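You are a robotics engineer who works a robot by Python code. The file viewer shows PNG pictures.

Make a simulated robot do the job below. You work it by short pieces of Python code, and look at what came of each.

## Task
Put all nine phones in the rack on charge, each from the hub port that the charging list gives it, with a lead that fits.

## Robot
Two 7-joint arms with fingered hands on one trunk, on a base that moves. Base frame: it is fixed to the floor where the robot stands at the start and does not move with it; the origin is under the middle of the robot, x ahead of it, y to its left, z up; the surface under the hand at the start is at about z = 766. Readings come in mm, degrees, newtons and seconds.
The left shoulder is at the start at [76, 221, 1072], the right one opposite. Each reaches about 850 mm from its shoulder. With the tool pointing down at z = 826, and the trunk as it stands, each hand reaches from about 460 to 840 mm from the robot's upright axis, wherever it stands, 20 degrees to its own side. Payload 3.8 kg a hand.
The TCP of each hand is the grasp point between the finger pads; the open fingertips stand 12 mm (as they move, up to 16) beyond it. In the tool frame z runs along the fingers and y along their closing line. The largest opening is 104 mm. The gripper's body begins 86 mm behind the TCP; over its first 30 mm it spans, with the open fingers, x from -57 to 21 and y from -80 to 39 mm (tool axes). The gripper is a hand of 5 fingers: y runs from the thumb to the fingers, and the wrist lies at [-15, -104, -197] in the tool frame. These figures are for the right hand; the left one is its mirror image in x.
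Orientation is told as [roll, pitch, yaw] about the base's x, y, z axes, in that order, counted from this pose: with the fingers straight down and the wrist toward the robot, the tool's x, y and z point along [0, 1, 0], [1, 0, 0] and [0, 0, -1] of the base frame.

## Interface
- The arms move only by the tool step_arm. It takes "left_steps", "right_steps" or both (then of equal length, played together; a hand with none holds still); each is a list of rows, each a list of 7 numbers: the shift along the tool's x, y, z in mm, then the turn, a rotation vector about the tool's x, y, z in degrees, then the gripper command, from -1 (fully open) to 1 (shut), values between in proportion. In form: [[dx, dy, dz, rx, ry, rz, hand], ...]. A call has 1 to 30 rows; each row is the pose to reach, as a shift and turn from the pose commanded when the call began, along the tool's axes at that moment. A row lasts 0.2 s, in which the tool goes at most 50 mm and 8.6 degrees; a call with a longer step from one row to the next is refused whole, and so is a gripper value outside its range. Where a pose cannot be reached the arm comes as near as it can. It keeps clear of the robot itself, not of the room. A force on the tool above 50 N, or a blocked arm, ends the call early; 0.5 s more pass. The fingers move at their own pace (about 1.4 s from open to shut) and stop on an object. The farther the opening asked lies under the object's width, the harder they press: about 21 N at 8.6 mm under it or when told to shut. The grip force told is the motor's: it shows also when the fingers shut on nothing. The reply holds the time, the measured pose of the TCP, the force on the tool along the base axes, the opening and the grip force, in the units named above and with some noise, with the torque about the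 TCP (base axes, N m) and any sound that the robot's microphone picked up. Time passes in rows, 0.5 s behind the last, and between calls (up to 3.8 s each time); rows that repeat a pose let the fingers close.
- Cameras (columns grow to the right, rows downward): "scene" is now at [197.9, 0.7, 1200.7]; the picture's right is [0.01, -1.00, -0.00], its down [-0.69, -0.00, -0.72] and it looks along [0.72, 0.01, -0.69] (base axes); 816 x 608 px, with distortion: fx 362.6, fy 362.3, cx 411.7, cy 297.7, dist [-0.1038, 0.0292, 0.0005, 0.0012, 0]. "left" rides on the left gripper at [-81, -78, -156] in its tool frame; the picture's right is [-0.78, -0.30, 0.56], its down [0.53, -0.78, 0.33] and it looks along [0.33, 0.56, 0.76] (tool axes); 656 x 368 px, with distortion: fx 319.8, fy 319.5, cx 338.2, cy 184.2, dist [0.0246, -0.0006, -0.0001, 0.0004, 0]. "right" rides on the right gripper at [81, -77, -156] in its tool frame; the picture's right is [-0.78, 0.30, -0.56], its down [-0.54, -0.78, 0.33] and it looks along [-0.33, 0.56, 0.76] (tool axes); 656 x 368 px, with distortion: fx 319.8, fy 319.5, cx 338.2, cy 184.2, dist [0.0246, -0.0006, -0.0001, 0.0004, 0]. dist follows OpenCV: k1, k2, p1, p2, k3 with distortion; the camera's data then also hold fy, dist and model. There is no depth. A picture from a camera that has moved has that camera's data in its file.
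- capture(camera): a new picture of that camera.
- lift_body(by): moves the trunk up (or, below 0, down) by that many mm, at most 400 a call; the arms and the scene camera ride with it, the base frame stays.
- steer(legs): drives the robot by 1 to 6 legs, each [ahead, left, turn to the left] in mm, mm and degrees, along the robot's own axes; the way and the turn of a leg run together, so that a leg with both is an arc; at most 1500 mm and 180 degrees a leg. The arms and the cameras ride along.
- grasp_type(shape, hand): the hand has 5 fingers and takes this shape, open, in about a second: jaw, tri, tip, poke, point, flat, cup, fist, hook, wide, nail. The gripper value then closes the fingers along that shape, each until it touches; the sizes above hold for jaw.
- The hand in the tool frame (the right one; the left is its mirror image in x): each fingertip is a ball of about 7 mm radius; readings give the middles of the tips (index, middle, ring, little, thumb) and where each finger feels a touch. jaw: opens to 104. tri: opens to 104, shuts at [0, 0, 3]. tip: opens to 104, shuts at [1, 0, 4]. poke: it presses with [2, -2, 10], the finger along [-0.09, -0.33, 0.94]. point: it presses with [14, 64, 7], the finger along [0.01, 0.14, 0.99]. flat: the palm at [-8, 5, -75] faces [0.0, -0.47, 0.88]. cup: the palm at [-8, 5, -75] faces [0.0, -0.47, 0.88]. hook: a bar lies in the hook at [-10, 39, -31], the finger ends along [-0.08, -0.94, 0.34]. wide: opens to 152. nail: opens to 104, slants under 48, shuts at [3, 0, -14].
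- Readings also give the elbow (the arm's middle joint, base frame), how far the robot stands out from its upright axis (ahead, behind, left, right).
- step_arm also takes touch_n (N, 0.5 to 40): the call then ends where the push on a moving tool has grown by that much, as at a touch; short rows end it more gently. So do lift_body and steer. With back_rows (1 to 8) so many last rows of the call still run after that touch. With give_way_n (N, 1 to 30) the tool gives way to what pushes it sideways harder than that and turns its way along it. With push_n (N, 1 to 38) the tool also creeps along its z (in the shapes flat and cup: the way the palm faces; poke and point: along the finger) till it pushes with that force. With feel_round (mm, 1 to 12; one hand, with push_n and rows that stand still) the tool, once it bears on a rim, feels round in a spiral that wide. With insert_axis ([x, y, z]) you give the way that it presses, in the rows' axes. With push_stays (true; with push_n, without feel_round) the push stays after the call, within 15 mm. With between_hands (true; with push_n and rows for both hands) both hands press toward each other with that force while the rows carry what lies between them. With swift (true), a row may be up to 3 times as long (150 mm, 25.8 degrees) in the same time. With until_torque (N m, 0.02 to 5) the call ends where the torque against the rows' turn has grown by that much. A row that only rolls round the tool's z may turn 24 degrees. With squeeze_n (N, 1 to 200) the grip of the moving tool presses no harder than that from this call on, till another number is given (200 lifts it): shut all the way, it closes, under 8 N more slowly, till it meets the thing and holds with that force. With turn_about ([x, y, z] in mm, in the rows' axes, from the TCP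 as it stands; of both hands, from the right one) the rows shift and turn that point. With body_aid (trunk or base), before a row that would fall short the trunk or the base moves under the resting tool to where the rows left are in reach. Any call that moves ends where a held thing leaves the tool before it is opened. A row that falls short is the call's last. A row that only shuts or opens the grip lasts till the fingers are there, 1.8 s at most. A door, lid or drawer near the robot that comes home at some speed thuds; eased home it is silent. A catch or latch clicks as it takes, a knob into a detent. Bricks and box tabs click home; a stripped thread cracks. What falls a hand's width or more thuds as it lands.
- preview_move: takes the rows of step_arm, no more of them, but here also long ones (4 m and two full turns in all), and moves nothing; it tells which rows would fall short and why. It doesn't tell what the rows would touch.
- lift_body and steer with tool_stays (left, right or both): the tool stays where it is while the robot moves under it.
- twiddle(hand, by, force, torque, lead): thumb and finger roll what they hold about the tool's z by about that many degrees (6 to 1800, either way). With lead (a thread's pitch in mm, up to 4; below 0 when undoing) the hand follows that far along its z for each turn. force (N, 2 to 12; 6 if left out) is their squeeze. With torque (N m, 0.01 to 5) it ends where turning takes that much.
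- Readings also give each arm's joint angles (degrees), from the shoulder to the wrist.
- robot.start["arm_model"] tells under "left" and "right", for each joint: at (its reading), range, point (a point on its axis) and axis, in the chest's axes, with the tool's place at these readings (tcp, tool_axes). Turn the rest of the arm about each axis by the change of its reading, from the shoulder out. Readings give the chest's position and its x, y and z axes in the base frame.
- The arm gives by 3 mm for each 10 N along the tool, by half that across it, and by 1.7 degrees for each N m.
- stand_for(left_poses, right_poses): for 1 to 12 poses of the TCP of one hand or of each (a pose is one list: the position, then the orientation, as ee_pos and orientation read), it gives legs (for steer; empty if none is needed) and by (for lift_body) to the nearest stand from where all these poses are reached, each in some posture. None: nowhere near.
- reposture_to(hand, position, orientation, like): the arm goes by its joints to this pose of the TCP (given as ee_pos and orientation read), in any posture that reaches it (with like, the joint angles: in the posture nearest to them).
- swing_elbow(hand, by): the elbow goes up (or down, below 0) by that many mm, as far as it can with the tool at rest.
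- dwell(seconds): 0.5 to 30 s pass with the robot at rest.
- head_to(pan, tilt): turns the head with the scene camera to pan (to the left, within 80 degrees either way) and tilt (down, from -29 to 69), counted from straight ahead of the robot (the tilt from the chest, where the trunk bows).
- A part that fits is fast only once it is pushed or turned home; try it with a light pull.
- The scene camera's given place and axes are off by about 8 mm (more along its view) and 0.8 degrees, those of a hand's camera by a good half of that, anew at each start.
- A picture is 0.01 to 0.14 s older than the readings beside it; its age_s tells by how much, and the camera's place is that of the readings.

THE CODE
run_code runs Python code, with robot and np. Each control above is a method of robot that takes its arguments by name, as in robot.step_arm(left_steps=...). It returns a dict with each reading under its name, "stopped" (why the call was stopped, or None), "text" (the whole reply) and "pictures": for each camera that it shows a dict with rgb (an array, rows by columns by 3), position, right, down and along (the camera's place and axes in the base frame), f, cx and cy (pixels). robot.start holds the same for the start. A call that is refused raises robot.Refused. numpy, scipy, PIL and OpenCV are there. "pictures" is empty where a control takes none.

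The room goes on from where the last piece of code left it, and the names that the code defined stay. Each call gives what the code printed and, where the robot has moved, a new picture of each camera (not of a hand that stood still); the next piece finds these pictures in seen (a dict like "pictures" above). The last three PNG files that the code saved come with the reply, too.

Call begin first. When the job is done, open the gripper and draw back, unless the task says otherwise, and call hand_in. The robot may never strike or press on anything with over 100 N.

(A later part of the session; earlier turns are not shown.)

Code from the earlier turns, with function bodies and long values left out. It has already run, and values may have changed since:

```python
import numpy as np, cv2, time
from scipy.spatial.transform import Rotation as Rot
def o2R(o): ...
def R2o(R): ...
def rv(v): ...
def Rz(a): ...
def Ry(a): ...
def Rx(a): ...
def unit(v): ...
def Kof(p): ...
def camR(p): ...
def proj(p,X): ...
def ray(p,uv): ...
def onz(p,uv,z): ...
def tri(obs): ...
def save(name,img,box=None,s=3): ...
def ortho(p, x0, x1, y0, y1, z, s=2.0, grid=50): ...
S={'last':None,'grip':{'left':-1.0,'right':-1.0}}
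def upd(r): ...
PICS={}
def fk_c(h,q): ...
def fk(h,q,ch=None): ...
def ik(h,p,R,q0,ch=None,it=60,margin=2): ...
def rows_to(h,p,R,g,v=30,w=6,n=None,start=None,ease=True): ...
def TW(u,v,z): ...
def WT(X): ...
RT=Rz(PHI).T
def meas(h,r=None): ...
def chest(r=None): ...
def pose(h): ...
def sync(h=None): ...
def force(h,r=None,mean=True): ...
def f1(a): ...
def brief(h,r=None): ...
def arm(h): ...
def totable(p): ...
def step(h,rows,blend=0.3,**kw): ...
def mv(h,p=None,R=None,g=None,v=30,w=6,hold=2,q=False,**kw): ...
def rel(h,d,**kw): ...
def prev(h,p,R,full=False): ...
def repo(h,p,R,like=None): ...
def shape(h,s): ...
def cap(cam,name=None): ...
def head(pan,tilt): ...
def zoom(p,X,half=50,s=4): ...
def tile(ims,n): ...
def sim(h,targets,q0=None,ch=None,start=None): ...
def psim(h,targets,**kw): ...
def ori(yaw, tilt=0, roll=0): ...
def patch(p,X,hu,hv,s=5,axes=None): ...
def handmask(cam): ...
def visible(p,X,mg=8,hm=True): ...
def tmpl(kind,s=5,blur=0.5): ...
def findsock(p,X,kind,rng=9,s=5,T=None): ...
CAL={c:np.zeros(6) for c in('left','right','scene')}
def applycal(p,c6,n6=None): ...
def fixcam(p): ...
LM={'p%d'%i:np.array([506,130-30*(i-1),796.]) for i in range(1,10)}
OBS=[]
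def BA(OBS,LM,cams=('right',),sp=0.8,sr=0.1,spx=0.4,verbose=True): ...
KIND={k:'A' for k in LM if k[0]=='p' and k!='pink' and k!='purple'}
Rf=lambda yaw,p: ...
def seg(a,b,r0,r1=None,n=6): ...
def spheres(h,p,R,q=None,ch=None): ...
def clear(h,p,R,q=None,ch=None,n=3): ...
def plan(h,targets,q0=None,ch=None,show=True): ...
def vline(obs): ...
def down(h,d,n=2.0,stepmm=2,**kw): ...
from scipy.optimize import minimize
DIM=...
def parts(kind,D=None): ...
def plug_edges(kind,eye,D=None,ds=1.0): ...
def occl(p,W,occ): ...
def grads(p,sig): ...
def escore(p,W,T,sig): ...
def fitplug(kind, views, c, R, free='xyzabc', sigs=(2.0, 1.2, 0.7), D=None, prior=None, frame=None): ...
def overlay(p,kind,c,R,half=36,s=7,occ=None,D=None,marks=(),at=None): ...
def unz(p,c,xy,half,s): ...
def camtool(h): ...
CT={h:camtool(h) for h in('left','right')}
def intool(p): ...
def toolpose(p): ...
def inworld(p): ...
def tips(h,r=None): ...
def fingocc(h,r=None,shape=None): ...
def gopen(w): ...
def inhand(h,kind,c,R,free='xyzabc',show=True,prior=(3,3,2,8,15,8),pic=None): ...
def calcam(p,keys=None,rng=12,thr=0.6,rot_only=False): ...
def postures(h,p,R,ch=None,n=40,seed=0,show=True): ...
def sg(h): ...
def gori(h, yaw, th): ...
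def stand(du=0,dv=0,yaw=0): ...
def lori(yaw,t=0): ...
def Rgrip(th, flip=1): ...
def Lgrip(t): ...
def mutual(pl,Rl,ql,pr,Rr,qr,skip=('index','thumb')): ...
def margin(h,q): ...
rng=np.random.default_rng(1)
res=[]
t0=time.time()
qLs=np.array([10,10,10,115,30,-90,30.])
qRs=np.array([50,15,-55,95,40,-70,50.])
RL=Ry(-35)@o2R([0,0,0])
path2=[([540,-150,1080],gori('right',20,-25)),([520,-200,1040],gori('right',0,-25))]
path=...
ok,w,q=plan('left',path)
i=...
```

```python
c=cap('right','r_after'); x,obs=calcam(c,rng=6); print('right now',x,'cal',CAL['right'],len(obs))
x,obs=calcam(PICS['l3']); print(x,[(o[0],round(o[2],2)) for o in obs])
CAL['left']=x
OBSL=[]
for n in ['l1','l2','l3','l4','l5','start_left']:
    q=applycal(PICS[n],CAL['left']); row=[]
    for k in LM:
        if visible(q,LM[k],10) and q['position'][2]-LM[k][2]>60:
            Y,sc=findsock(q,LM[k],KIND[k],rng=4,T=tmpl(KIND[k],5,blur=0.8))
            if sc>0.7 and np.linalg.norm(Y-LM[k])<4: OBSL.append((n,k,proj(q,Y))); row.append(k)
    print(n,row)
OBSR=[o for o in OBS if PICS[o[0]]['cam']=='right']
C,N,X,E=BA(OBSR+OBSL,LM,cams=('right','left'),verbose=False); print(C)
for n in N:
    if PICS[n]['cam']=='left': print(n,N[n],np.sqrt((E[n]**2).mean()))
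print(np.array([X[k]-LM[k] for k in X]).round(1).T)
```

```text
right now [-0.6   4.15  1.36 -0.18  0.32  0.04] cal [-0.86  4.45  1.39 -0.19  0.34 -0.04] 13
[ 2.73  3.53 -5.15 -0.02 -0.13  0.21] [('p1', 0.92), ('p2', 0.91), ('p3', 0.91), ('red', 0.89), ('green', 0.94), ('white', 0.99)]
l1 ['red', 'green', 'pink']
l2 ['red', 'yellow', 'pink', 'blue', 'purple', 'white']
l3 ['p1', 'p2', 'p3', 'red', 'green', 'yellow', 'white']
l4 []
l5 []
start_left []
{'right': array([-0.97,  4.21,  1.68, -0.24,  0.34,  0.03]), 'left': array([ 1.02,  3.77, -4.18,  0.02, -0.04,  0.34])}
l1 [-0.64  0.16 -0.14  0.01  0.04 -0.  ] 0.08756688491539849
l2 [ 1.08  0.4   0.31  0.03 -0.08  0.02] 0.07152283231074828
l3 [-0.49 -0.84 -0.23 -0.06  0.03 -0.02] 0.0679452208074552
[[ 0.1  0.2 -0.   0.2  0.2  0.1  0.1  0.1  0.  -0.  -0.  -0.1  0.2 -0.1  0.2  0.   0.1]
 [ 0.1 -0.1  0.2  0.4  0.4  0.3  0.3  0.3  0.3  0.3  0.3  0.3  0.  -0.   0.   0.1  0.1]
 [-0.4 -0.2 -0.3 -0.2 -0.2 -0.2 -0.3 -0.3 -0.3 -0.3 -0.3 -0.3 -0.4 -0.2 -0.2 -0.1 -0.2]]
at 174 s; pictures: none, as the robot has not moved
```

```python
CAL['left']=C['left']; CT['left']=camtool('left'); print(CT['left'])
for n in PICS: fixcam(PICS[n])
LM['black']=np.array([609.0,105.0,885.6])
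ZT=759.8
lib11 = r'''
def angof(R): return float(np.degrees(np.arctan2(R[1,0],R[0,0])))
def locate(p,kind,c,ang,occ=None,rng=6,arng=10,z=None):
    # coarse search on the table plane, then edge fit
    c=np.array([c[0],c[1],ZT+DIM[kind]['H']/2 if z is None else z]); best=[]
    for da in np.arange(-arng,arng+1,10):
        R=Rz(ang+da); pts,tan,pid=plug_edges(kind,R.T@(p['position']-c),ds=1.5)
        for du in np.arange(-rng,rng+.1,2):
            for dv in np.arange(-rng,rng+.1,2):
                cc=c+[du,dv,0]; W=pts@R.T+cc; k=occl(p,W,occ)
                if k.sum()>10: best.append((escore(p,W[k],tan[k]@R.T,1.4)/len(W)**0.5/k.sum()**0.5,tuple(cc),ang+da))
    best.sort(reverse=True); out=[]
    for s,cc,a in best[:3]: out.append(fitplug(kind,[(p,occ)],cc,Rz(a),free='xyc',sigs=(1.2,0.8)))
    return max(out,key=lambda o:o[2])
def wocc(h,p):
    tp,tR=toolpose(p); o=fingocc(h,p['rd']); o[:,:3]=o[:,:3]@tR.T+tp; return o
def nailmid(h): return np.array([3.0*sg(h),-0.7,-14.7])
def pickR(h,ang,t,head=True):
    # head grip: the tip points to the curled side, the hand leans over the tip by t
    if head: return o2R([0,0,ang-90 if h=='left' else ang+90])@Ry(sg(h)*t)
    return o2R([0,0,ang+90 if h=='left' else ang-90])@Ry(sg(h)*t)
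def hover(h,kind,c,ang,off,t=15,head=True,up=24,rng=6,arng=10):
    R=pickR(h,ang,t,head); g=np.array([c[0],c[1],ZT+8.5+up])+Rz(ang)@[off,0,0]
    mv(h,g-R@nailmid(h),R,g=gopen(DIM[kind]['W']+13),hold=4,q=True,v=20)
    p=cap(h); w=inworld(p); occ=wocc(h,p)
    cc,RR,sc=locate(w,kind,c,ang,occ,rng,arng); print('plug',f1(cc),'ang %.1f sc %.2f'%(angof(RR),sc))
    tp,tR=toolpose(p); i,tt=tips(h)
    return cc,angof(RR),overlay(w,kind,cc,RR,45,5,occ,marks=[tp+tR@i,tp+tR@tt])
def settle(h,kind,c,ang,off,t=15,head=True):
    R=pickR(h,ang,t,head); g=np.array([c[0],c[1],ZT+8.5+9])+Rz(ang)@[off,0,0]
    mv(h,g-R@nailmid(h),R,hold=2,q=True,v=10)
    p,Rc=pose(h); r=step(h,[list(Rc.T@np.array([0,0,-(i+1.)]))+[0,0,0,S['grip'][h]] for i in range(14)],touch_n=2.5)
    p=cap(h); w=inworld(p); occ=wocc(h,p); tp,tR=toolpose(p); i,tt=tips(h); mid=tp+tR@nailmid(h)
    cc,RR,sc=locate(w,kind,c,ang,occ,2,0,z=mid[2]-8.5+DIM[kind]['H']/2 if r['stopped'] else None); d=RR.T@(mid-cc)
    print('touch' if r['stopped'] else 'NO TOUCH',r.get(h+'_touch'),'mid',f1(mid),'mid in plug',f1(d),'ang %.1f sc %.2f'%(angof(RR),sc))
    return cc,RR,d,overlay(w,kind,cc,RR,45,5,occ,marks=[tp+tR@i,tp+tR@tt])
def nip(h,RR,d,off,lift=24):
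    e=RR@np.array([off-d[0],-d[1],0])
    if np.linalg.norm(e)>0.8: rel(h,e+[0,0,0.5],q=True,hold=1)
    p,R=pose(h); dn=[float(x) for x in R.T@np.array([0,0,-1.])]; g=S['grip'][h]
    step(h,[[0,0,0,0,0,0,g]]*4,push_n=3,insert_axis=dn)
    step(h,[[0,0,0,0,0,0,1]]*7,push_n=3,insert_axis=dn,squeeze_n=5)
    rel(h,[0,0,8],v=4,q=True,hold=0); step(h,[[0,0,0,0,0,0,1]]*3,squeeze_n=200)
    r=rel(h,[0,0,lift-8],v=8); return r
'''
open('lib11.py','w').write(lib11); exec(lib11)
print(pickR('left',180,15)-lori(90,15))
cc,RR,sc=locate(inworld(PICS['t7']),'C',[462,233],178); print(cc,angof(RR),sc)
shape('left','nail'); S['grip']['left']=gopen(24)
mv('left',[490,240,840],lori(80,15),q=True); arm('left')
cc,ang,im=hover('left','C',cc,angof(RR)%360,6); arm('left')
save('a.png',im,s=1)
```

```text
(array([ -81.56,  -81.9 , -156.38]), array([[-0.77,  0.54,  0.33],
       [-0.3 , -0.78,  0.56],
       [ 0.56,  0.33,  0.76]]))
[[0. 0. 0.]
 [0. 0. 0.]
 [0. 0. 0.]]
[461.87 231.85 763.05] -173.11241096104695 0.9445281423682769
   left q [-4.5, 9.5, -17.2, 127.8, -34.2, -105.1, 91.9] elbow [120.3 259.7 916.0] chest [96.4 0.2 1205.7]
plug [462.7 231.5 763.0] ang -172.0 sc 1.22
   left q [-8.3, 3.0, -19.1, 118.0, -42.7, -105.4, 109.8] elbow [97.8 225.2 910.7] chest [96.6 0.2 1205.7]
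at 179 s; pictures: scene, left, a.png
```

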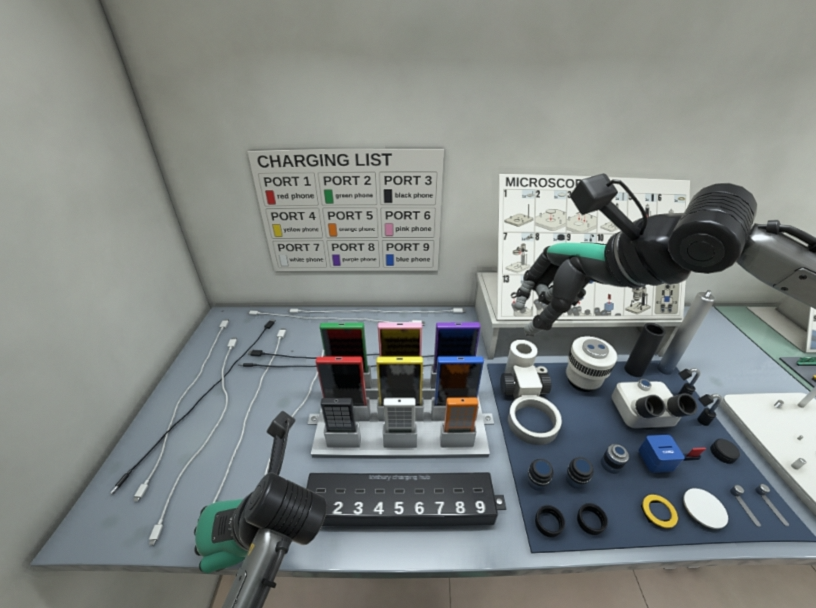

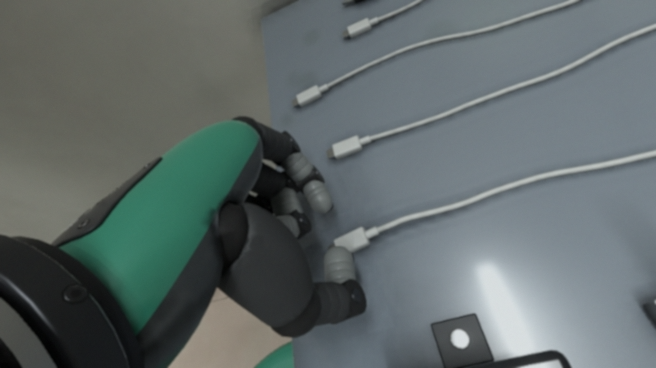

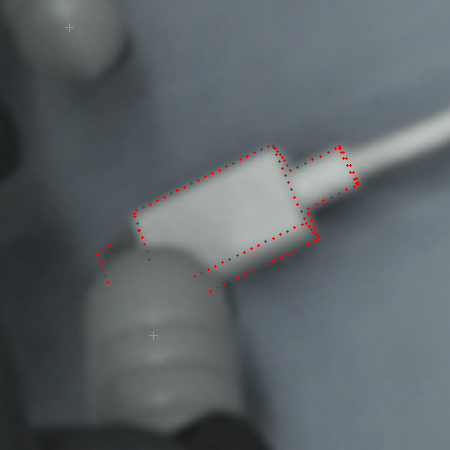

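```python
cc,RR,d,im1=settle('left','C',cc,ang%360,6)
r=nip('left',RR,d,6); print(tips('left'))
Rh=Lgrip(15)@np.diag([1,-1,-1]); ch=np.array([-2,-1,-10.])-Rh[:,0]*6
aL,bL,im2=inhand('left','C',ch,Rh,prior=(3,1,1,4,10,6))
save('a.png',tile([im1,im2],2),s=1)
```

```text
touch [None, None, None, None, [2.3, -22.0, -8.1]] mid [457.4 229.1 768.7] mid in plug [4.8 1.3 5.2] ang -172.5 sc 1.34
L p [457.4 232.7 775.0] o [-15.1 -0.2 97.9] F [-0.1 0.5 0.3] gap 5.9 gf 9.3 {'left_touch': [[-1.1, 3.1, -9.6], None, None, None, [-1.9, -7.7, -9.1]], "left joints allow a turn about the tool's z of": [140.0, -20.0]} 
(array([ -4.1,   7.8, -13.8]), array([ -2.3, -12.3, -15.4]))
in hand c [-7.7 -1.7 -7.4] axis [ 0.96 -0.02 -0.3 ] width [ 0.01 -0.99  0.13] theta 107.2 sc 1.13
at 190 s; pictures: scene, left, a.png
```

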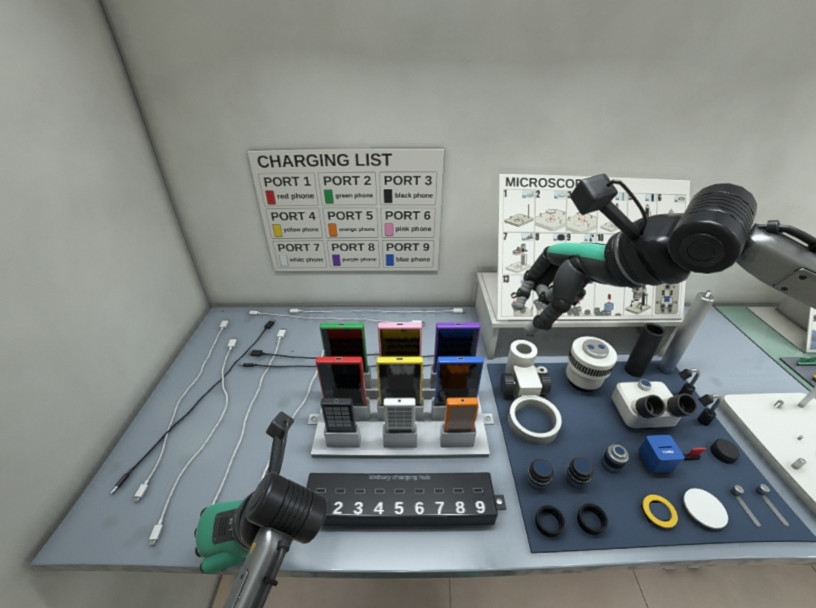

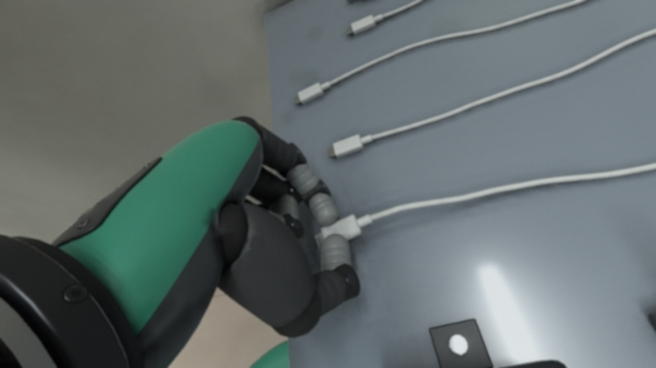

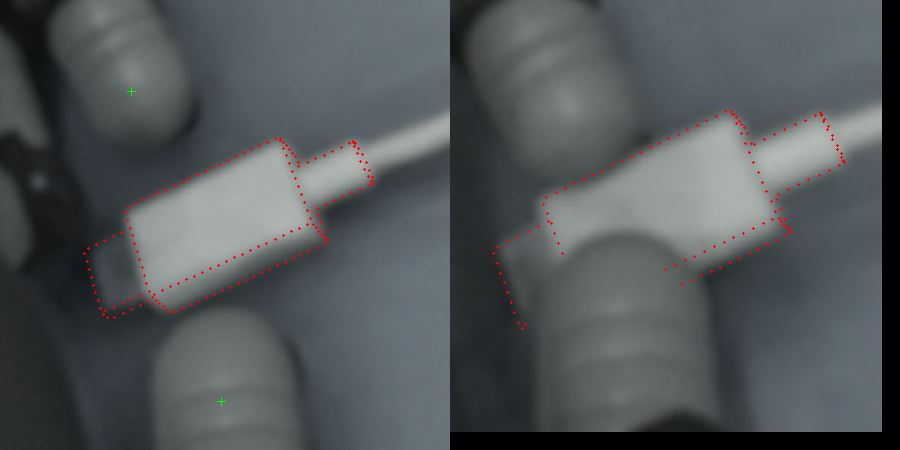

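```python
path=[([490,270,850],lori(80,15)),([540,310,980],Rf(40,20)),([570,340,1120],Rf(15,40)),([580,350,1270],Rf(0,65))]
ok,w,q=plan('left',path)
head(20,25)
ims=[]
if ok:
  for p,R in path:
    r=mv('left',p,R,v=15,w=4,q=True); ims.append(cap('scene')['rgb'][:,100:560])
    if r['stopped'] or r['err'][0]>6: break
  brief('left'); arm('left')
  save('a.png',tile(ims[1:],3),s=1)
```

```text
[490.0 270.0 850.0] q [  -5   11  -12  129  -30 -104   89] e0/0 el [117 273 914] index-table:38 thumb-table:40 thumb-hub:57
[540.0 310.0 980.0] q [   7   32  -10  139  -16 -101   53] e0/0 el [173 370 952] elbow-wallL:82 thumb-table:106 index-table:108
[570.0 340.0 1120.0] q [  4  44  17 142  16 -73  36] e15/17 el [161 431 999] elbow-wallL:21 upper-wallL:59 fore-wallL:62
[580.0 350.0 1270.0] q [  3  46  34 140  34 -45  26] e0/16 el [ 155  443 1011] elbow-wallL:9 upper-wallL:47 fore-wallL:50
at 191 s; pictures: scene
```

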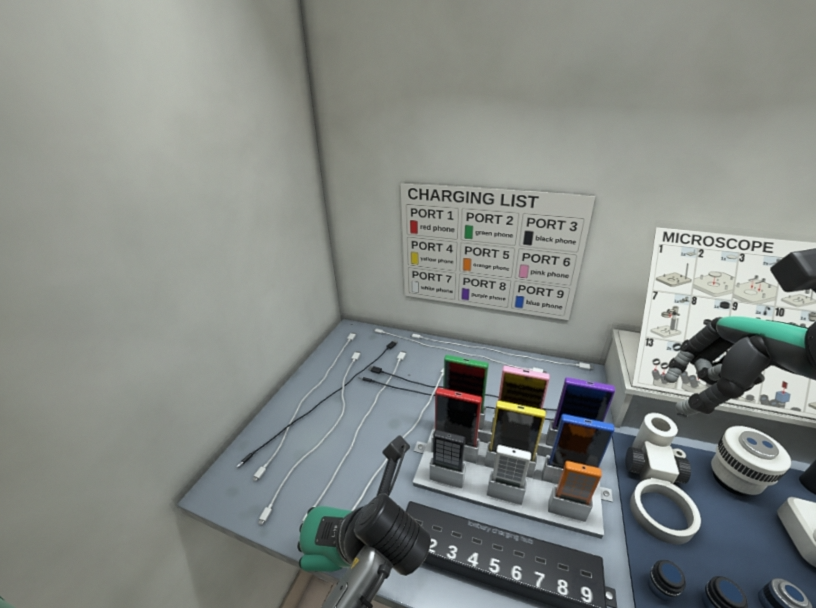

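```python
for path in [[([500,260,850],lori(80,15)),([590,290,980],Rf(35,15)),([625,320,1120],Rf(5,35)),([620,330,1270],Rf(0,60))],
             [([500,260,850],lori(80,15)),([600,280,980],Rf(30,15)),([630,300,1120],Rf(0,35)),([610,320,1280],Rf(-15,60))]]:
    plan('left',path); print()
```

```text
[500.0 260.0 850.0] q [  -2   10  -14  127  -31 -105   89] e0/0 el [128 266 913] index-table:38 thumb-table:40 thumb-hub:54
[590.0 290.0 980.0] q [  18   27  -12  128  -10 -100   47] e0/0 el [224 349 953] elbow-wallL:103 thumb-table:107 index-table:108
[625.0 320.0 1120.0] q [ 17  39  10 133  24 -72  23] e0/0 el [211 409 990] elbow-wallL:43 upper-wallL:81 fore-wallL:84
[620.0 330.0 1270.0] q [ 23  39  19 134  30 -57  18] e0/0 el [ 231  414 1002] elbow-wallL:38 upper-wallL:76 fore-wallL:79

[500.0 260.0 850.0] q [  -2   10  -14  127  -31 -105   89] e0/0 el [128 266 913] index-table:38 thumb-table:40 thumb-hub:54
[600.0 280.0 980.0] q [ 19  28 -12 127  -6 -97  45] e0/0 el [227 352 956] elbow-wallL:100 index-table:105 thumb-table:105
[630.0 300.0 1120.0] q [ 18  39   8 132  28 -70  21] e0/0 el [216 409 991] elbow-wallL:43 upper-wallL:81 fore-wallL:84
[610.0 320.0 1280.0] q [ 22  42  25 129  58 -53   3] e0/0 el [ 225  425 1010] elbow-wallL:27 upper-wallL:65 fore-wallL:68
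at 191 s; pictures: none, as the robot has not moved
```

```python
def elbow(h): return RT@np.array(S['last'][h+'_elbow'])
def swing(h,by):
    r=upd(robot.swing_elbow(hand=h,by=by)); arm(h); return r
path=[([500,260,850],lori(80,15)),([590,290,980],Rf(35,15)),([625,320,1120],Rf(5,35)),([620,330,1270],Rf(0,60))]
ims=[]
for i,(p,R) in enumerate(path):
    r=mv('left',p,R,v=15,w=4,q=True); ims.append(cap('scene')['rgb'][:,100:560])
    if r['stopped'] or r['err'][0]>6: break
    if i==1: swing('left',-25)
brief('left'); arm('left')
save('a.png',tile(ims[1:3],2),s=1)
```

```text
left q [15.7, 15.9, -6.6, 128.6, -17.4, -97.6, 36.5] elbow [217.9 297.7 926.2] chest [96.5 0.6 1205.9]
L p [618.7 332.4 1267.8] o [-0.2 -59.8 -0.1] F [0.5 -0.1 0.2] gap 4.6 gf 9.8 {'left_touch': [[-2.6, 3.6, -9.7], None, None, None, [-2.6, -7.5, -8.4]], "left joints allow a turn about the tool's z of": [220.0, -130.0]} 
   left q [27.5, 27.6, 20.6, 134.1, 30.8, -63.4, 6.5] elbow [260.0 362.5 979.0] chest [96.6 0.3 1205.9]
at 202 s; pictures: scene, left, a.png
```

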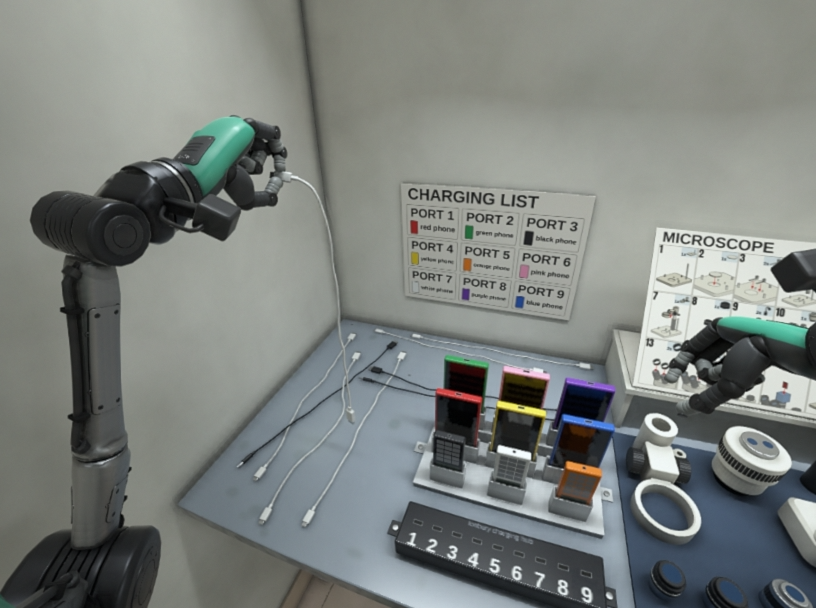

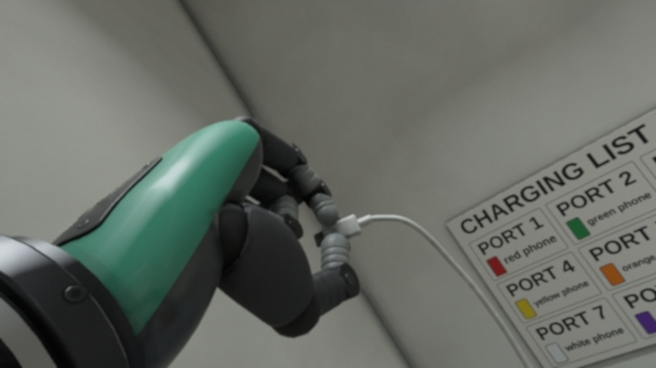

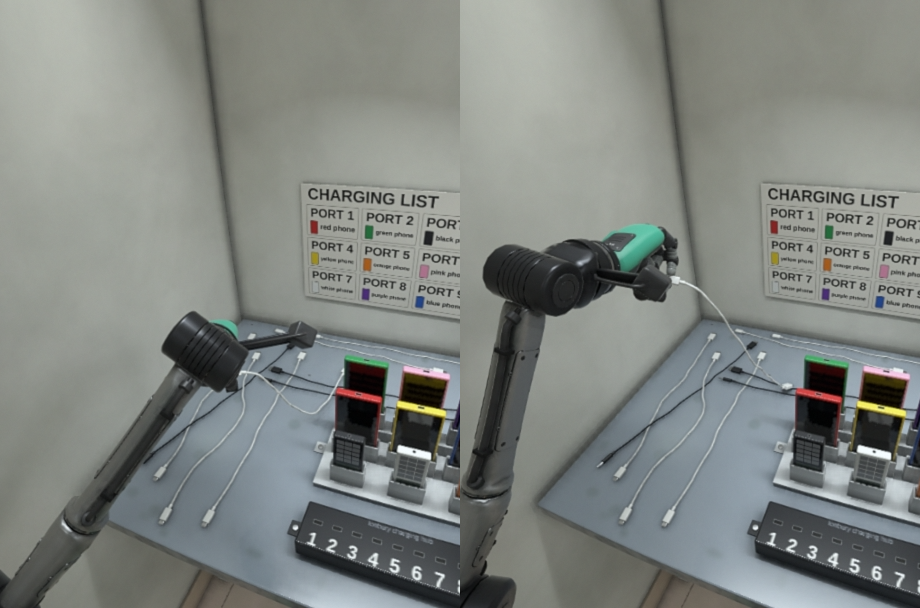

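```python
path=[([560,0,1060],gori('right',0,-25)),([560,170,990],gori('right',0,-25)),([570,200,900],gori('right',0,-25))]
ok,w,q=plan('right',path)
for p,R in path[:3]: mv('right',p,R,q=True)
arm('right')
ims=[]
for i in range(4):
    upd(robot.dwell(seconds=0.5)); s=cap('scene'); c=cap('right','d%d'%i); ims.append(zoom(s,(352,415),30,5))
save('a.png',tile(ims,4),s=1)
```

```text
[560.0 0.0 1060.0] q [ 72  41 -62 124  51 -79  83] e0/0 el [ 360 -393 1125] index-purple:141 index-blue:143 index-yellow:151
[560.0 170.0 990.0] q [ 72  10 -76 102  33 -79  94] e0/0 el [ 408 -246 1095] index-red:98 curl-red:106 index-black:115
[570.0 200.0 900.0] q [ 66   5 -83  90  25 -69  96] e0/0 el [ 394 -218 1064] curl-black:40 palm-red:46 curl-red:48
R p [562.3 1.3 1064.2] o [25.2 -0.1 -0.2] F [0.3 0.2 -0.1] gap 37.9 gf 0.1 {"right joints allow a turn about the tool's z of": [100.0, -230.0]} 
   err 5.0 mm 0.3 deg
   right q [65.6, 5.2, -82.6, 90.4, 24.5, -68.8, 96.4] elbow [393.1 -221.1 1061.0] chest [95.8 0.3 1205.5]
at 211 s; pictures: scene, right, a.png
```

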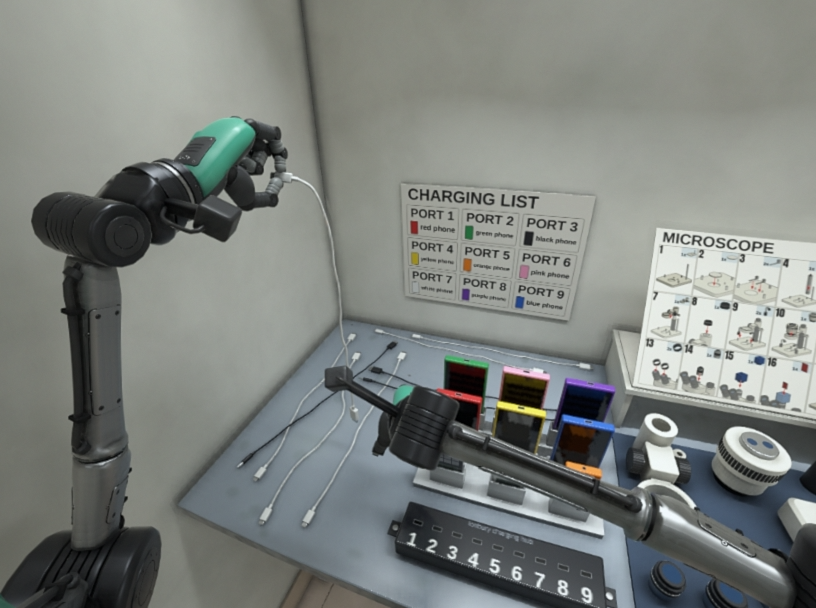

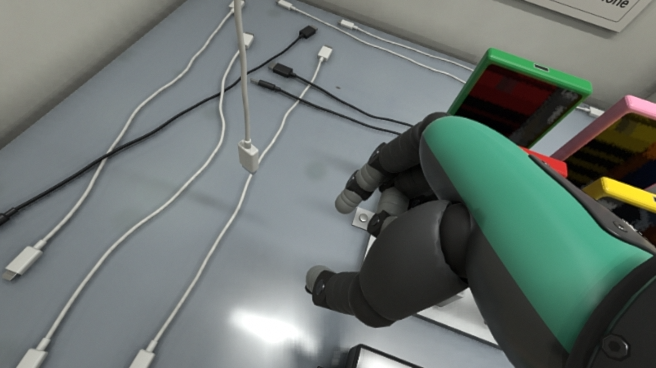

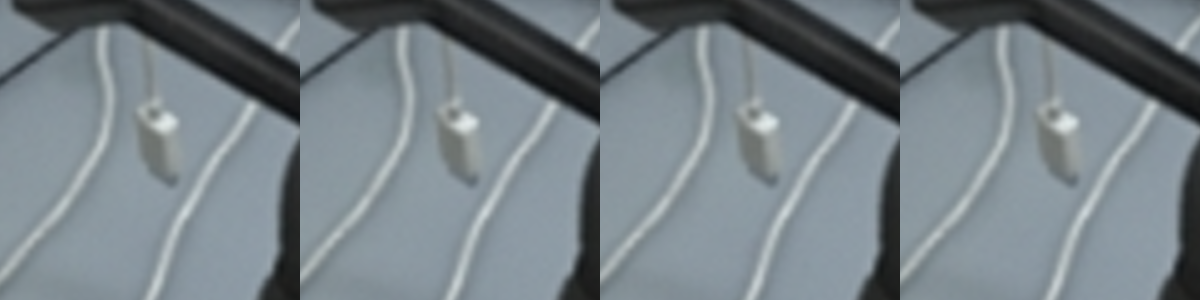

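```python
def hangR(yaw): return Rz(yaw)@np.array([[0,0,-1.],[0,1,0],[1,0,0]]).T   # axis down, thickness along yaw
def fithang(kind,views,c,yaws=range(0,180,20),tilt=True):
    out=[]
    for y in yaws:
        out.append(fitplug(kind,views,c,hangR(y),free='xyz',sigs=(1.6,)))
    out.sort(key=lambda o:-o[2]); out=[fitplug(kind,views,o[0],o[1],sigs=(1.5,1.0,0.7),prior=(6,6,6,20,12,12)) for o in out[:3]]
    return max(out,key=lambda o:o[2])
def desc(c,R): return 'c %s axis %s normal yaw %.1f'%(f1(c),R[:,0],(np.degrees(np.arctan2(R[1,2],R[0,2]))+90)%180-90)
s=cap('scene','d_s'); w=inworld(PICS['d3'])
X,e=tri([(w,(249,158)),(s,(353.5,414))]); print(X,e)
cA,RA,sc=fithang('A',[(w,None),(s,None)],X); print(desc(cA,RA),sc)
save('a.png',tile([overlay(w,'A',cA,RA,30,8),overlay(s,'A',cA,RA,20,12)],2),s=1)
```

```text
[615.2  277.61 871.66] [1.4008772552007251, 0.5935224238833594]
c [639.6 290.4 838.0] axis [-0.02  0.01 -1.  ] normal yaw -20.9 0.851173573450779
at 211 s; pictures: a.png
```

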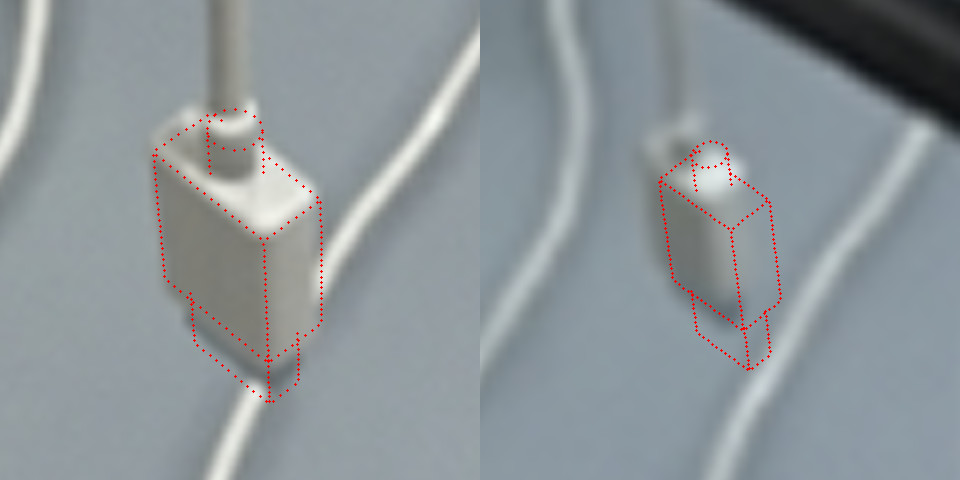

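```python
path=[([540,215,860],gori('right',20,-25)),([520,230,840],gori('right',45,0))]
ok,w_,q=plan('right',path)
vs=[(inworld(PICS['d3']),None)]
if ok and w_>20:
  for i,(p,R) in enumerate(path):
    mv('right',p,R,q=True,hold=3); c=cap('right','e%d'%i); vs.append((inworld(c),None))
save('a.png',tile([v[0]['rgb'] for v in vs[1:]],2),s=1)
```

```text
[540.0 215.0 860.0] q [ 65   7 -87  87  34 -52  78] e0/0 el [ 391 -229 1059] curl-black:23 palm-black:28 palm-red:43
[520.0 230.0 840.0] q [ 75  -4 -97  80  42 -55  52] e0/0 el [ 405 -174 1098] curl-black:36 palm-black:39 palm-red:57
at 215 s; pictures: scene, right, a.png
```

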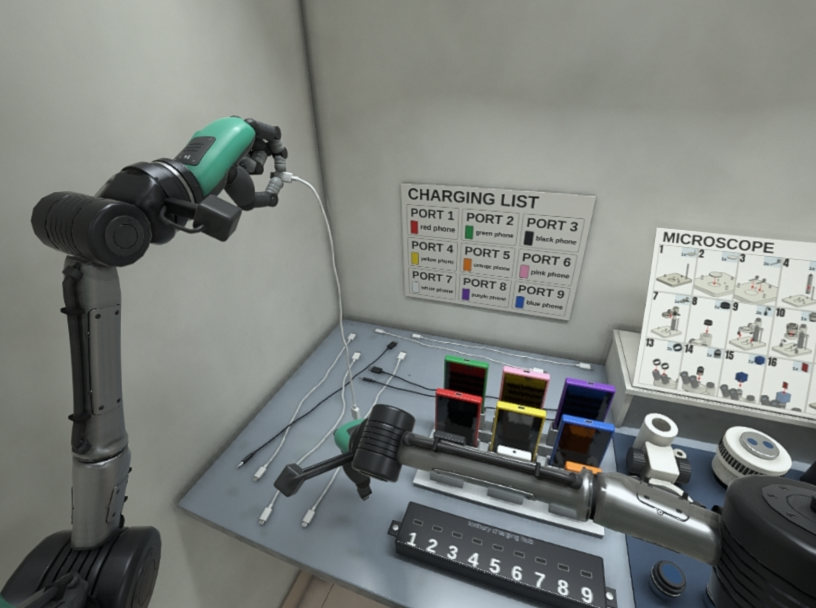

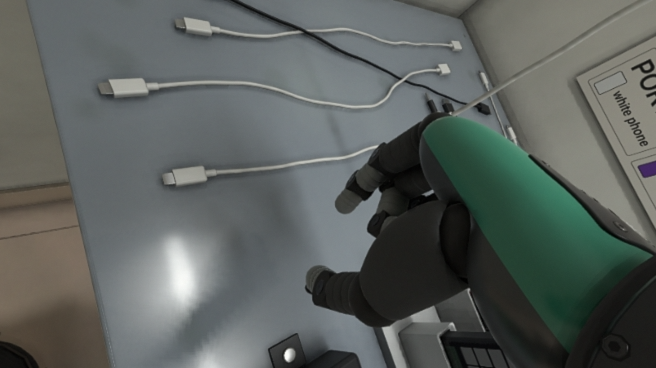

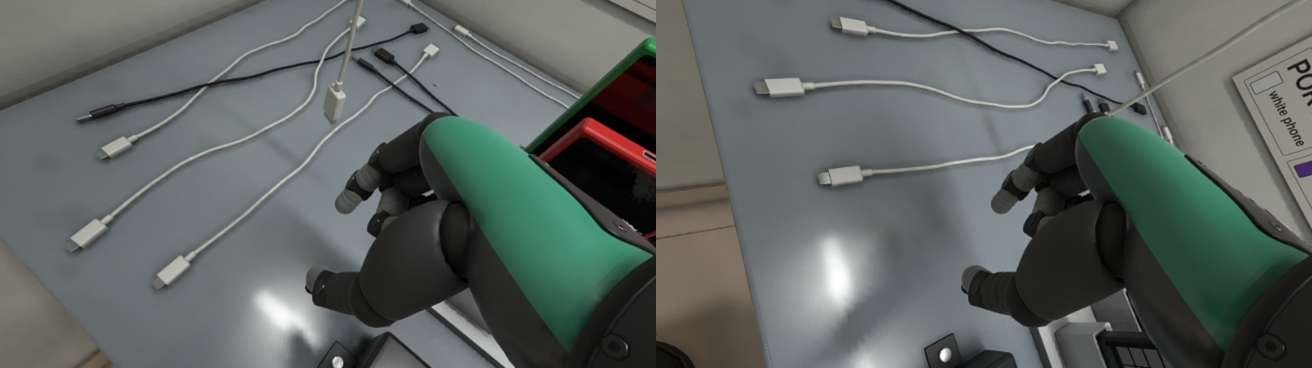

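```python
def fithang(kind,views,c,yaws=range(0,180,20)):
    out=[fitplug(kind,views,c,hangR(y),free='xyz',sigs=(1.6,),prior=(2,2,2,9,9,9)) for y in yaws]
    out.sort(key=lambda o:-o[2]); out=[fitplug(kind,views,o[0],o[1],sigs=(1.5,1.0,0.7),prior=(3,3,3,20,10,10)) for o in out[:3]]
    return max(out,key=lambda o:o[2])
X,e=tri([(vs[0][0],(249,158)),(vs[1][0],(335,103))]); print(X,e)
cA,RA,sc=fithang('A',vs[:2],X); print(desc(cA,RA),sc)
for L in [20,22,24,26]:
  for W,H in [(15,7.5),(16,8),(17,8)]:
    D=dict(DIM['A'],L=L,W=W,H=H); o=fitplug('A',vs[:2],cA,RA,sigs=(0.7,),D=D,prior=(3,3,3,20,10,10)); print(L,W,H,round(o[2],3),end=' | ')
save('a.png',tile([overlay(v[0],'A',cA,RA,32,8) for v in vs[:2]],2),s=1)
```

```text
[620.97 279.11 864.38] [0.772155845352627, 0.7677765715350484]
c [626.1 282.7 860.5] axis [ 0.04  0.03 -1.  ] normal yaw -22.2 0.881544921616545
20 15 7.5 0.927 | 20 16 8 0.891 | 20 17 8 0.864 | 22 15 7.5 0.913 | 22 16 8 0.884 | 22 17 8 0.855 | 24 15 7.5 0.91 | 24 16 8 0.881 | 24 17 8 0.84 | 26 15 7.5 0.91 | 26 16 8 0.862 | 26 17 8 0.818 |
at 215 s; pictures: a.png
```

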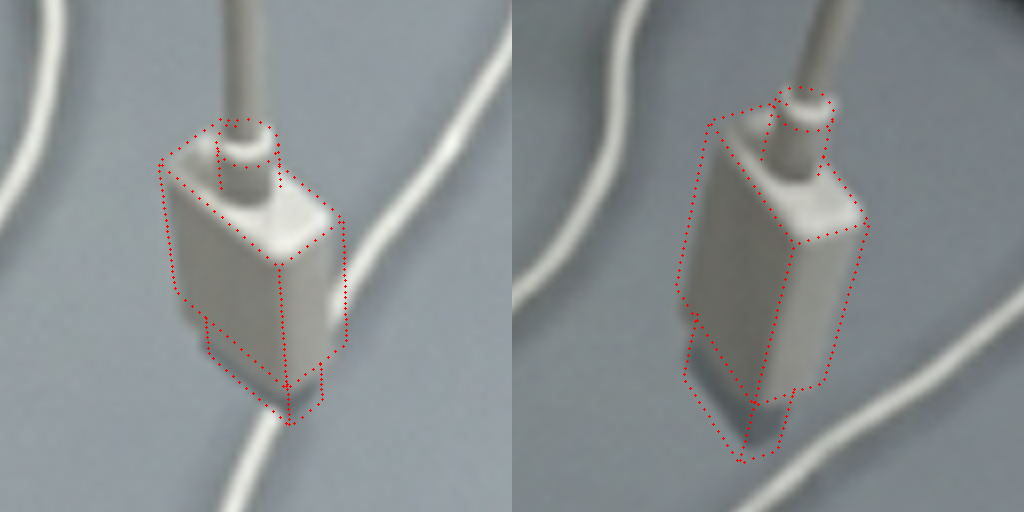

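```python
DIM['A'].update(L=23,W=15.3,H=7.5,sl=10)
PT=np.array([0,0,3.3])   # tip pinch point
pl=[([615,315,1285],Rf(0,78))]; plan('left',pl)
mv('right',[540,200,880],gori('right',10,-25),q=True)
mv('left',*pl[0],v=10,w=3); arm('left'); upd(robot.dwell(seconds=2))
cA=np.array([619,265,878.])
R=gori('right',0,-25); pr=[(cA+[-5,-45,5]-R@PT,R)]; ok,w_,q=plan('right',pr)
v1=inworld(cap('right','e2'))
mv('right',*pr[0],hold=3,v=15); v2=inworld(cap('right','e3'))
save('a.png',tile([zoom(v1,cA,50,5),zoom(v2,cA,50,5)],2),s=1)
```

```text
[615.0 315.0 1285.0] q [ 19  18  19 136  25 -38   1] e0/0 el [229 322 942] elbow-wallL:102 wrist-wallL:136 upper-wallL:140
L p [615.9 316.5 1284.6] o [-0.0 -78.0 0.2] F [0.1 -0.1 0.1] gap 4.6 gf 9.5 {'left_touch': [[-1.8, 3.3, -9.4], None, None, None, [-1.9, -7.6, -8.0]], "left joints allow a turn about the tool's z of": [40.0, -30.0]} 
   left q [19.1, 17.8, 19.5, 136.5, 25.5, -38.7, 0.5] elbow [232.4 320.9 942.7] chest [97.8 -0.4 1205.1]
[614.0 218.6 886.0] q [ 65  -1 -80  76  25 -62  90] e0/0 el [ 392 -186 1061] palm-red:5 curl-red:8 curl-black:24
R p [613.0 219.0 886.0] o [25.1 -0.2 -0.1] F [0.3 0.4 -0.2] gap 37.9 gf 0.1 {"right joints allow a turn about the tool's z of": [50.0, -50.0]}
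at 223 s; pictures: scene, right, left, a.png
```

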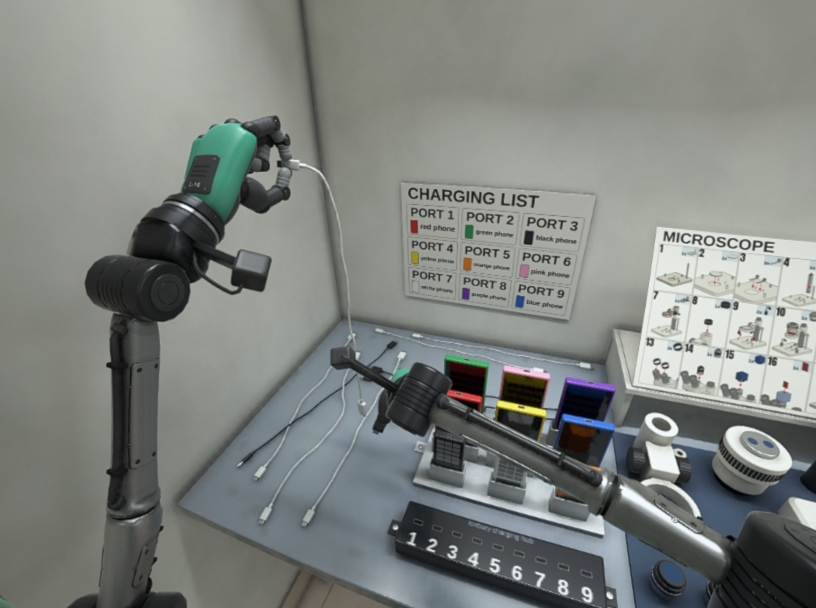

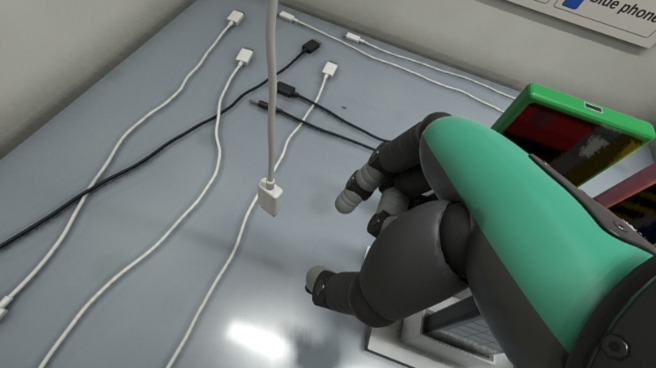

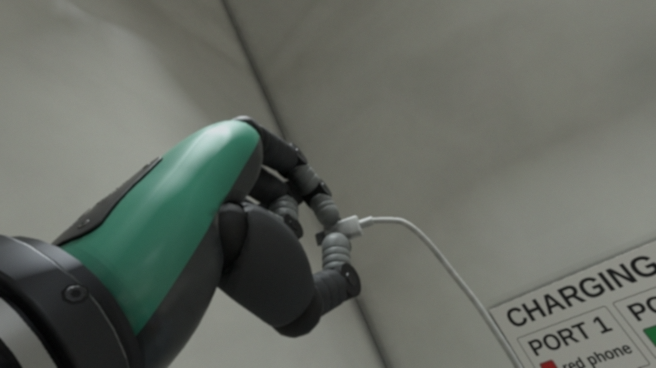

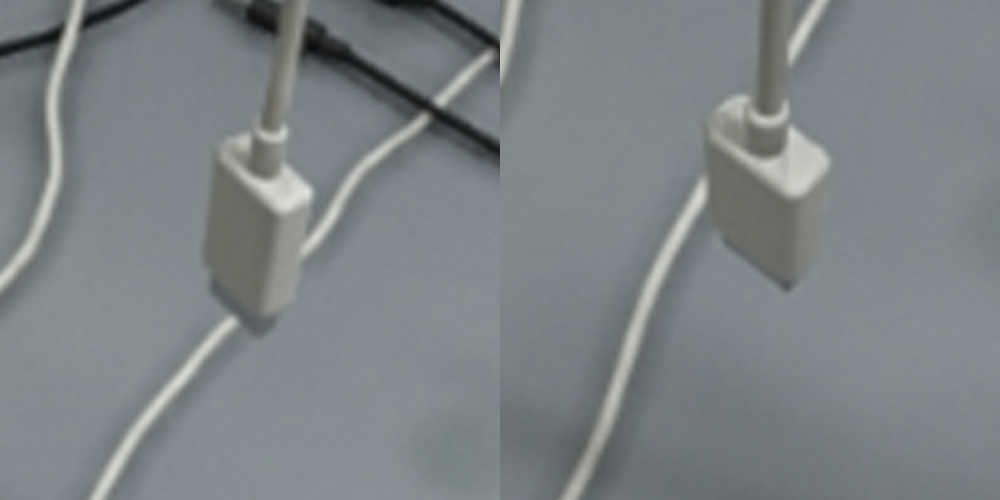

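```python
lib12 = r'''
def go(h,targets,mc=15,v=25,w=5,hold=2,show=False,elV=435,**kw):
    if isinstance(targets,tuple): targets=[targets]
    ok,worst,q=plan(h,targets,show=show)
    p0,Rc=pose(h); now=clear(h,p0,Rc,np.array(S['last'][h+'_joint angles']),n=1)[0][0]
    if not ok or worst<min(mc,now-2):
        if not show: plan(h,targets)
        raise RuntimeError('plan refused: reach %s clearance %s'%(ok,worst))
    for i,(p,R) in enumerate(targets):
        r=mv(h,p,R,v=v,w=w,hold=hold if i==len(targets)-1 else 0,q=True,**kw)
        if r['stopped'] or r['err'][0]>9 or r['err'][1]>4: raise RuntimeError('move ended short')
    return r
def fithang(kind,views,c,yaws=range(0,180,20)):
    out=[fitplug(kind,views,c,hangR(y),free='xyz',sigs=(1.6,),prior=(2,2,2,9,9,9)) for y in yaws]
    out.sort(key=lambda o:-o[2]); out=[fitplug(kind,views,o[0],o[1],sigs=(1.5,1.0,0.7),prior=(3,3,3,20,10,10)) for o in out[:3]]
    return max(out,key=lambda o:o[2])
def hangR(yaw): return Rz(yaw)@np.array([[0,0,-1.],[0,1,0],[1,0,0]]).T
def nyaw(R): return (np.degrees(np.arctan2(R[1,2],R[0,2]))+90)%180-90
def desc(c,R): return 'c %s axis %s normal yaw %.1f'%(f1(c),R[:,0],nyaw(R))
def unz(p,c,xy,half,s): return proj(p,c)-half+np.array(xy)/s
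def elbow(h): return RT@np.array(S['last'][h+'_elbow'])
def swing(h,by):
    r=upd(robot.swing_elbow(hand=h,by=by)); arm(h); return r
PT=np.array([0,0,3.3])
'''
open('lib12.py','w').write(lib12); exec(lib12)
X,e=tri([(v1,unz(v1,cA,(257,228),50,5)),(v2,unz(v2,cA,(267,190),50,5))]); print(X,e)
cA,RA,sc=fithang('A',[(v1,None),(v2,None)],X); print(desc(cA,RA),sc)
save('a.png',tile([overlay(v,'A',cA,RA,32,7) for v in (v1,v2)],2),s=1)
```

```text
[631.49 269.12 869.94] [1.0424679672170876, 1.2568158264300293]
c [633.9 270.4 867.3] axis [ 0.04  0.08 -1.  ] normal yaw -15.6 0.8601653323002706
at 223 s; pictures: a.png
```

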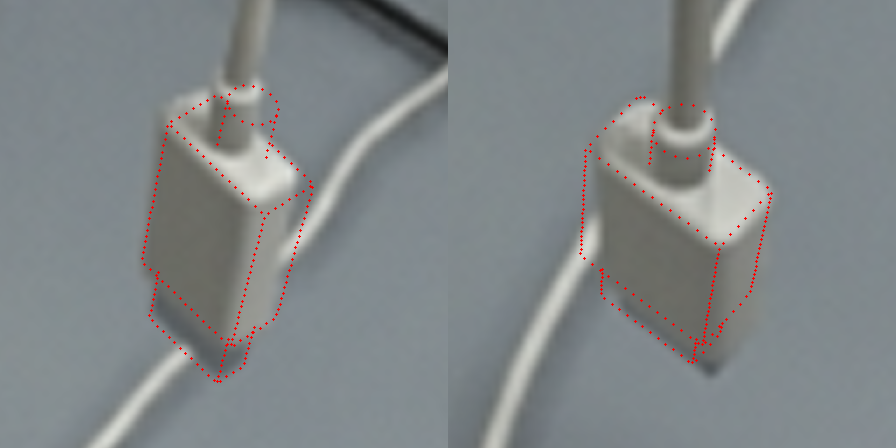

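```python
lib13 = r'''
def fitmulti(kind,views,c,R,sigs=(1.6,1.0,0.7),rp=(20,12,12),tp=3.0,D=None):
    # common turn, each view with its own sideways shift; then the centres are triangulated
    cs=[np.array(c,float) for v in views]; R00=R.copy(); c00=np.array(c,float)
    B=[]
    for p,occ in views:
        d=unit(c-p['position']); a=unit(np.cross(d,p['down'])); B.append(np.c_[a,np.cross(d,a)])
    n=3+2*len(views)
    for sig in sigs:
        E=[]
        for (p,occ),ci in zip(views,cs):
            pts,tan,pid=plug_edges(kind,R.T@(p['position']-ci),D); k=occl(p,pts@R.T+ci,occ); E.append((p,pts[k],tan[k]))
        def un(x): return [ci+b@x[3+2*i:5+2*i] for i,(ci,b) in enumerate(zip(cs,B))],R@rv(x[:3]*4)
        def f(x):
            cc,RR=un(x); s=-sum(escore(p,pts@RR.T+ci,tan@RR.T,sig) for (p,pts,tan),ci in zip(E,cc) if len(pts))
            return s+((np.degrees(Rot.from_matrix(R00.T@RR).as_rotvec())/rp)**2).sum()+sum(((ci-c00)**2).sum() for ci in cc)/tp**2
        s=minimize(f,np.zeros(n),method='Nelder-Mead',options=dict(initial_simplex=np.vstack([np.zeros(n),np.eye(n)*sig*0.6]),xatol=0.03,fatol=0.02,maxfev=900,adaptive=True))
        cs,R=un(s.x)
    X,e=tri([(p,proj(p,ci)) for (p,occ),ci in zip(views,cs)]) if len(views)>1 else (cs[0],[0])
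    return X,R,-s.fun/max(1,sum(len(e_[1]) for e_ in E)),cs,e
'''
open('lib13.py','w').write(lib13); exec(lib13)
upd(robot.dwell(seconds=3)); v2=inworld(cap('right','e3'))
X,RA,sc,cs,e=fitmulti('A',[(v1,None),(v2,None)],X,hangR(-15)); print(desc(X,RA),sc,e); cA=X
ims=[overlay(v,'A',ci,RA,32,6) for v,ci in zip((v1,v2),cs)]
def graspR(Rp,th=25):
    # right tool orientation for a thickness grip on a plug with axes Rp, whichever face is nearer to the present pose
    Rc=pose('right')[1]; L=[Rp@Rgrip(th,f).T for f in(1,-1)]
    return min(L,key=lambda R:Rot.from_matrix(Rc.T@R).magnitude())
Rg=graspR(RA); print(R2o(Rg))
gp=cA-RA[:,0]*2.5
go('right',(gp-Rg@PT-Rg@[16,0,10],Rg),mc=8,v=10,hold=4,show=True)
v3=inworld(cap('right','e4'))
X,RA,sc,cs,e=fitmulti('A',[(v1,None),(v2,None),(v3,None)],cA,RA); print(desc(X,RA),sc,e); cA=X
ims.append(overlay(v3,'A',cs[2],RA,32,6)); save('a.png',tile(ims,3),s=1)
```

```text
c [634.3 269.4 868.0] axis [ 0.03  0.01 -1.  ] normal yaw -17.7 0.9614850032231409 [2.361098001282376, 2.836561100563894]
[ 26.18  -1.57 -17.74]
[627.9 250.2 875.3] q [ 64 -15 -81  61  13 -69 107] e0/0 el [ 374 -119 1063] palm-red:11 curl-red:20 curl-black:40
c [631.8 267.5 872.3] axis [ 0.02 -0.   -1.  ] normal yaw -16.7 0.9964611407030864 [3.69030765963975, 1.8264888172994094, 2.9495589121377503]
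at 232 s; pictures: scene, right, a.png
```

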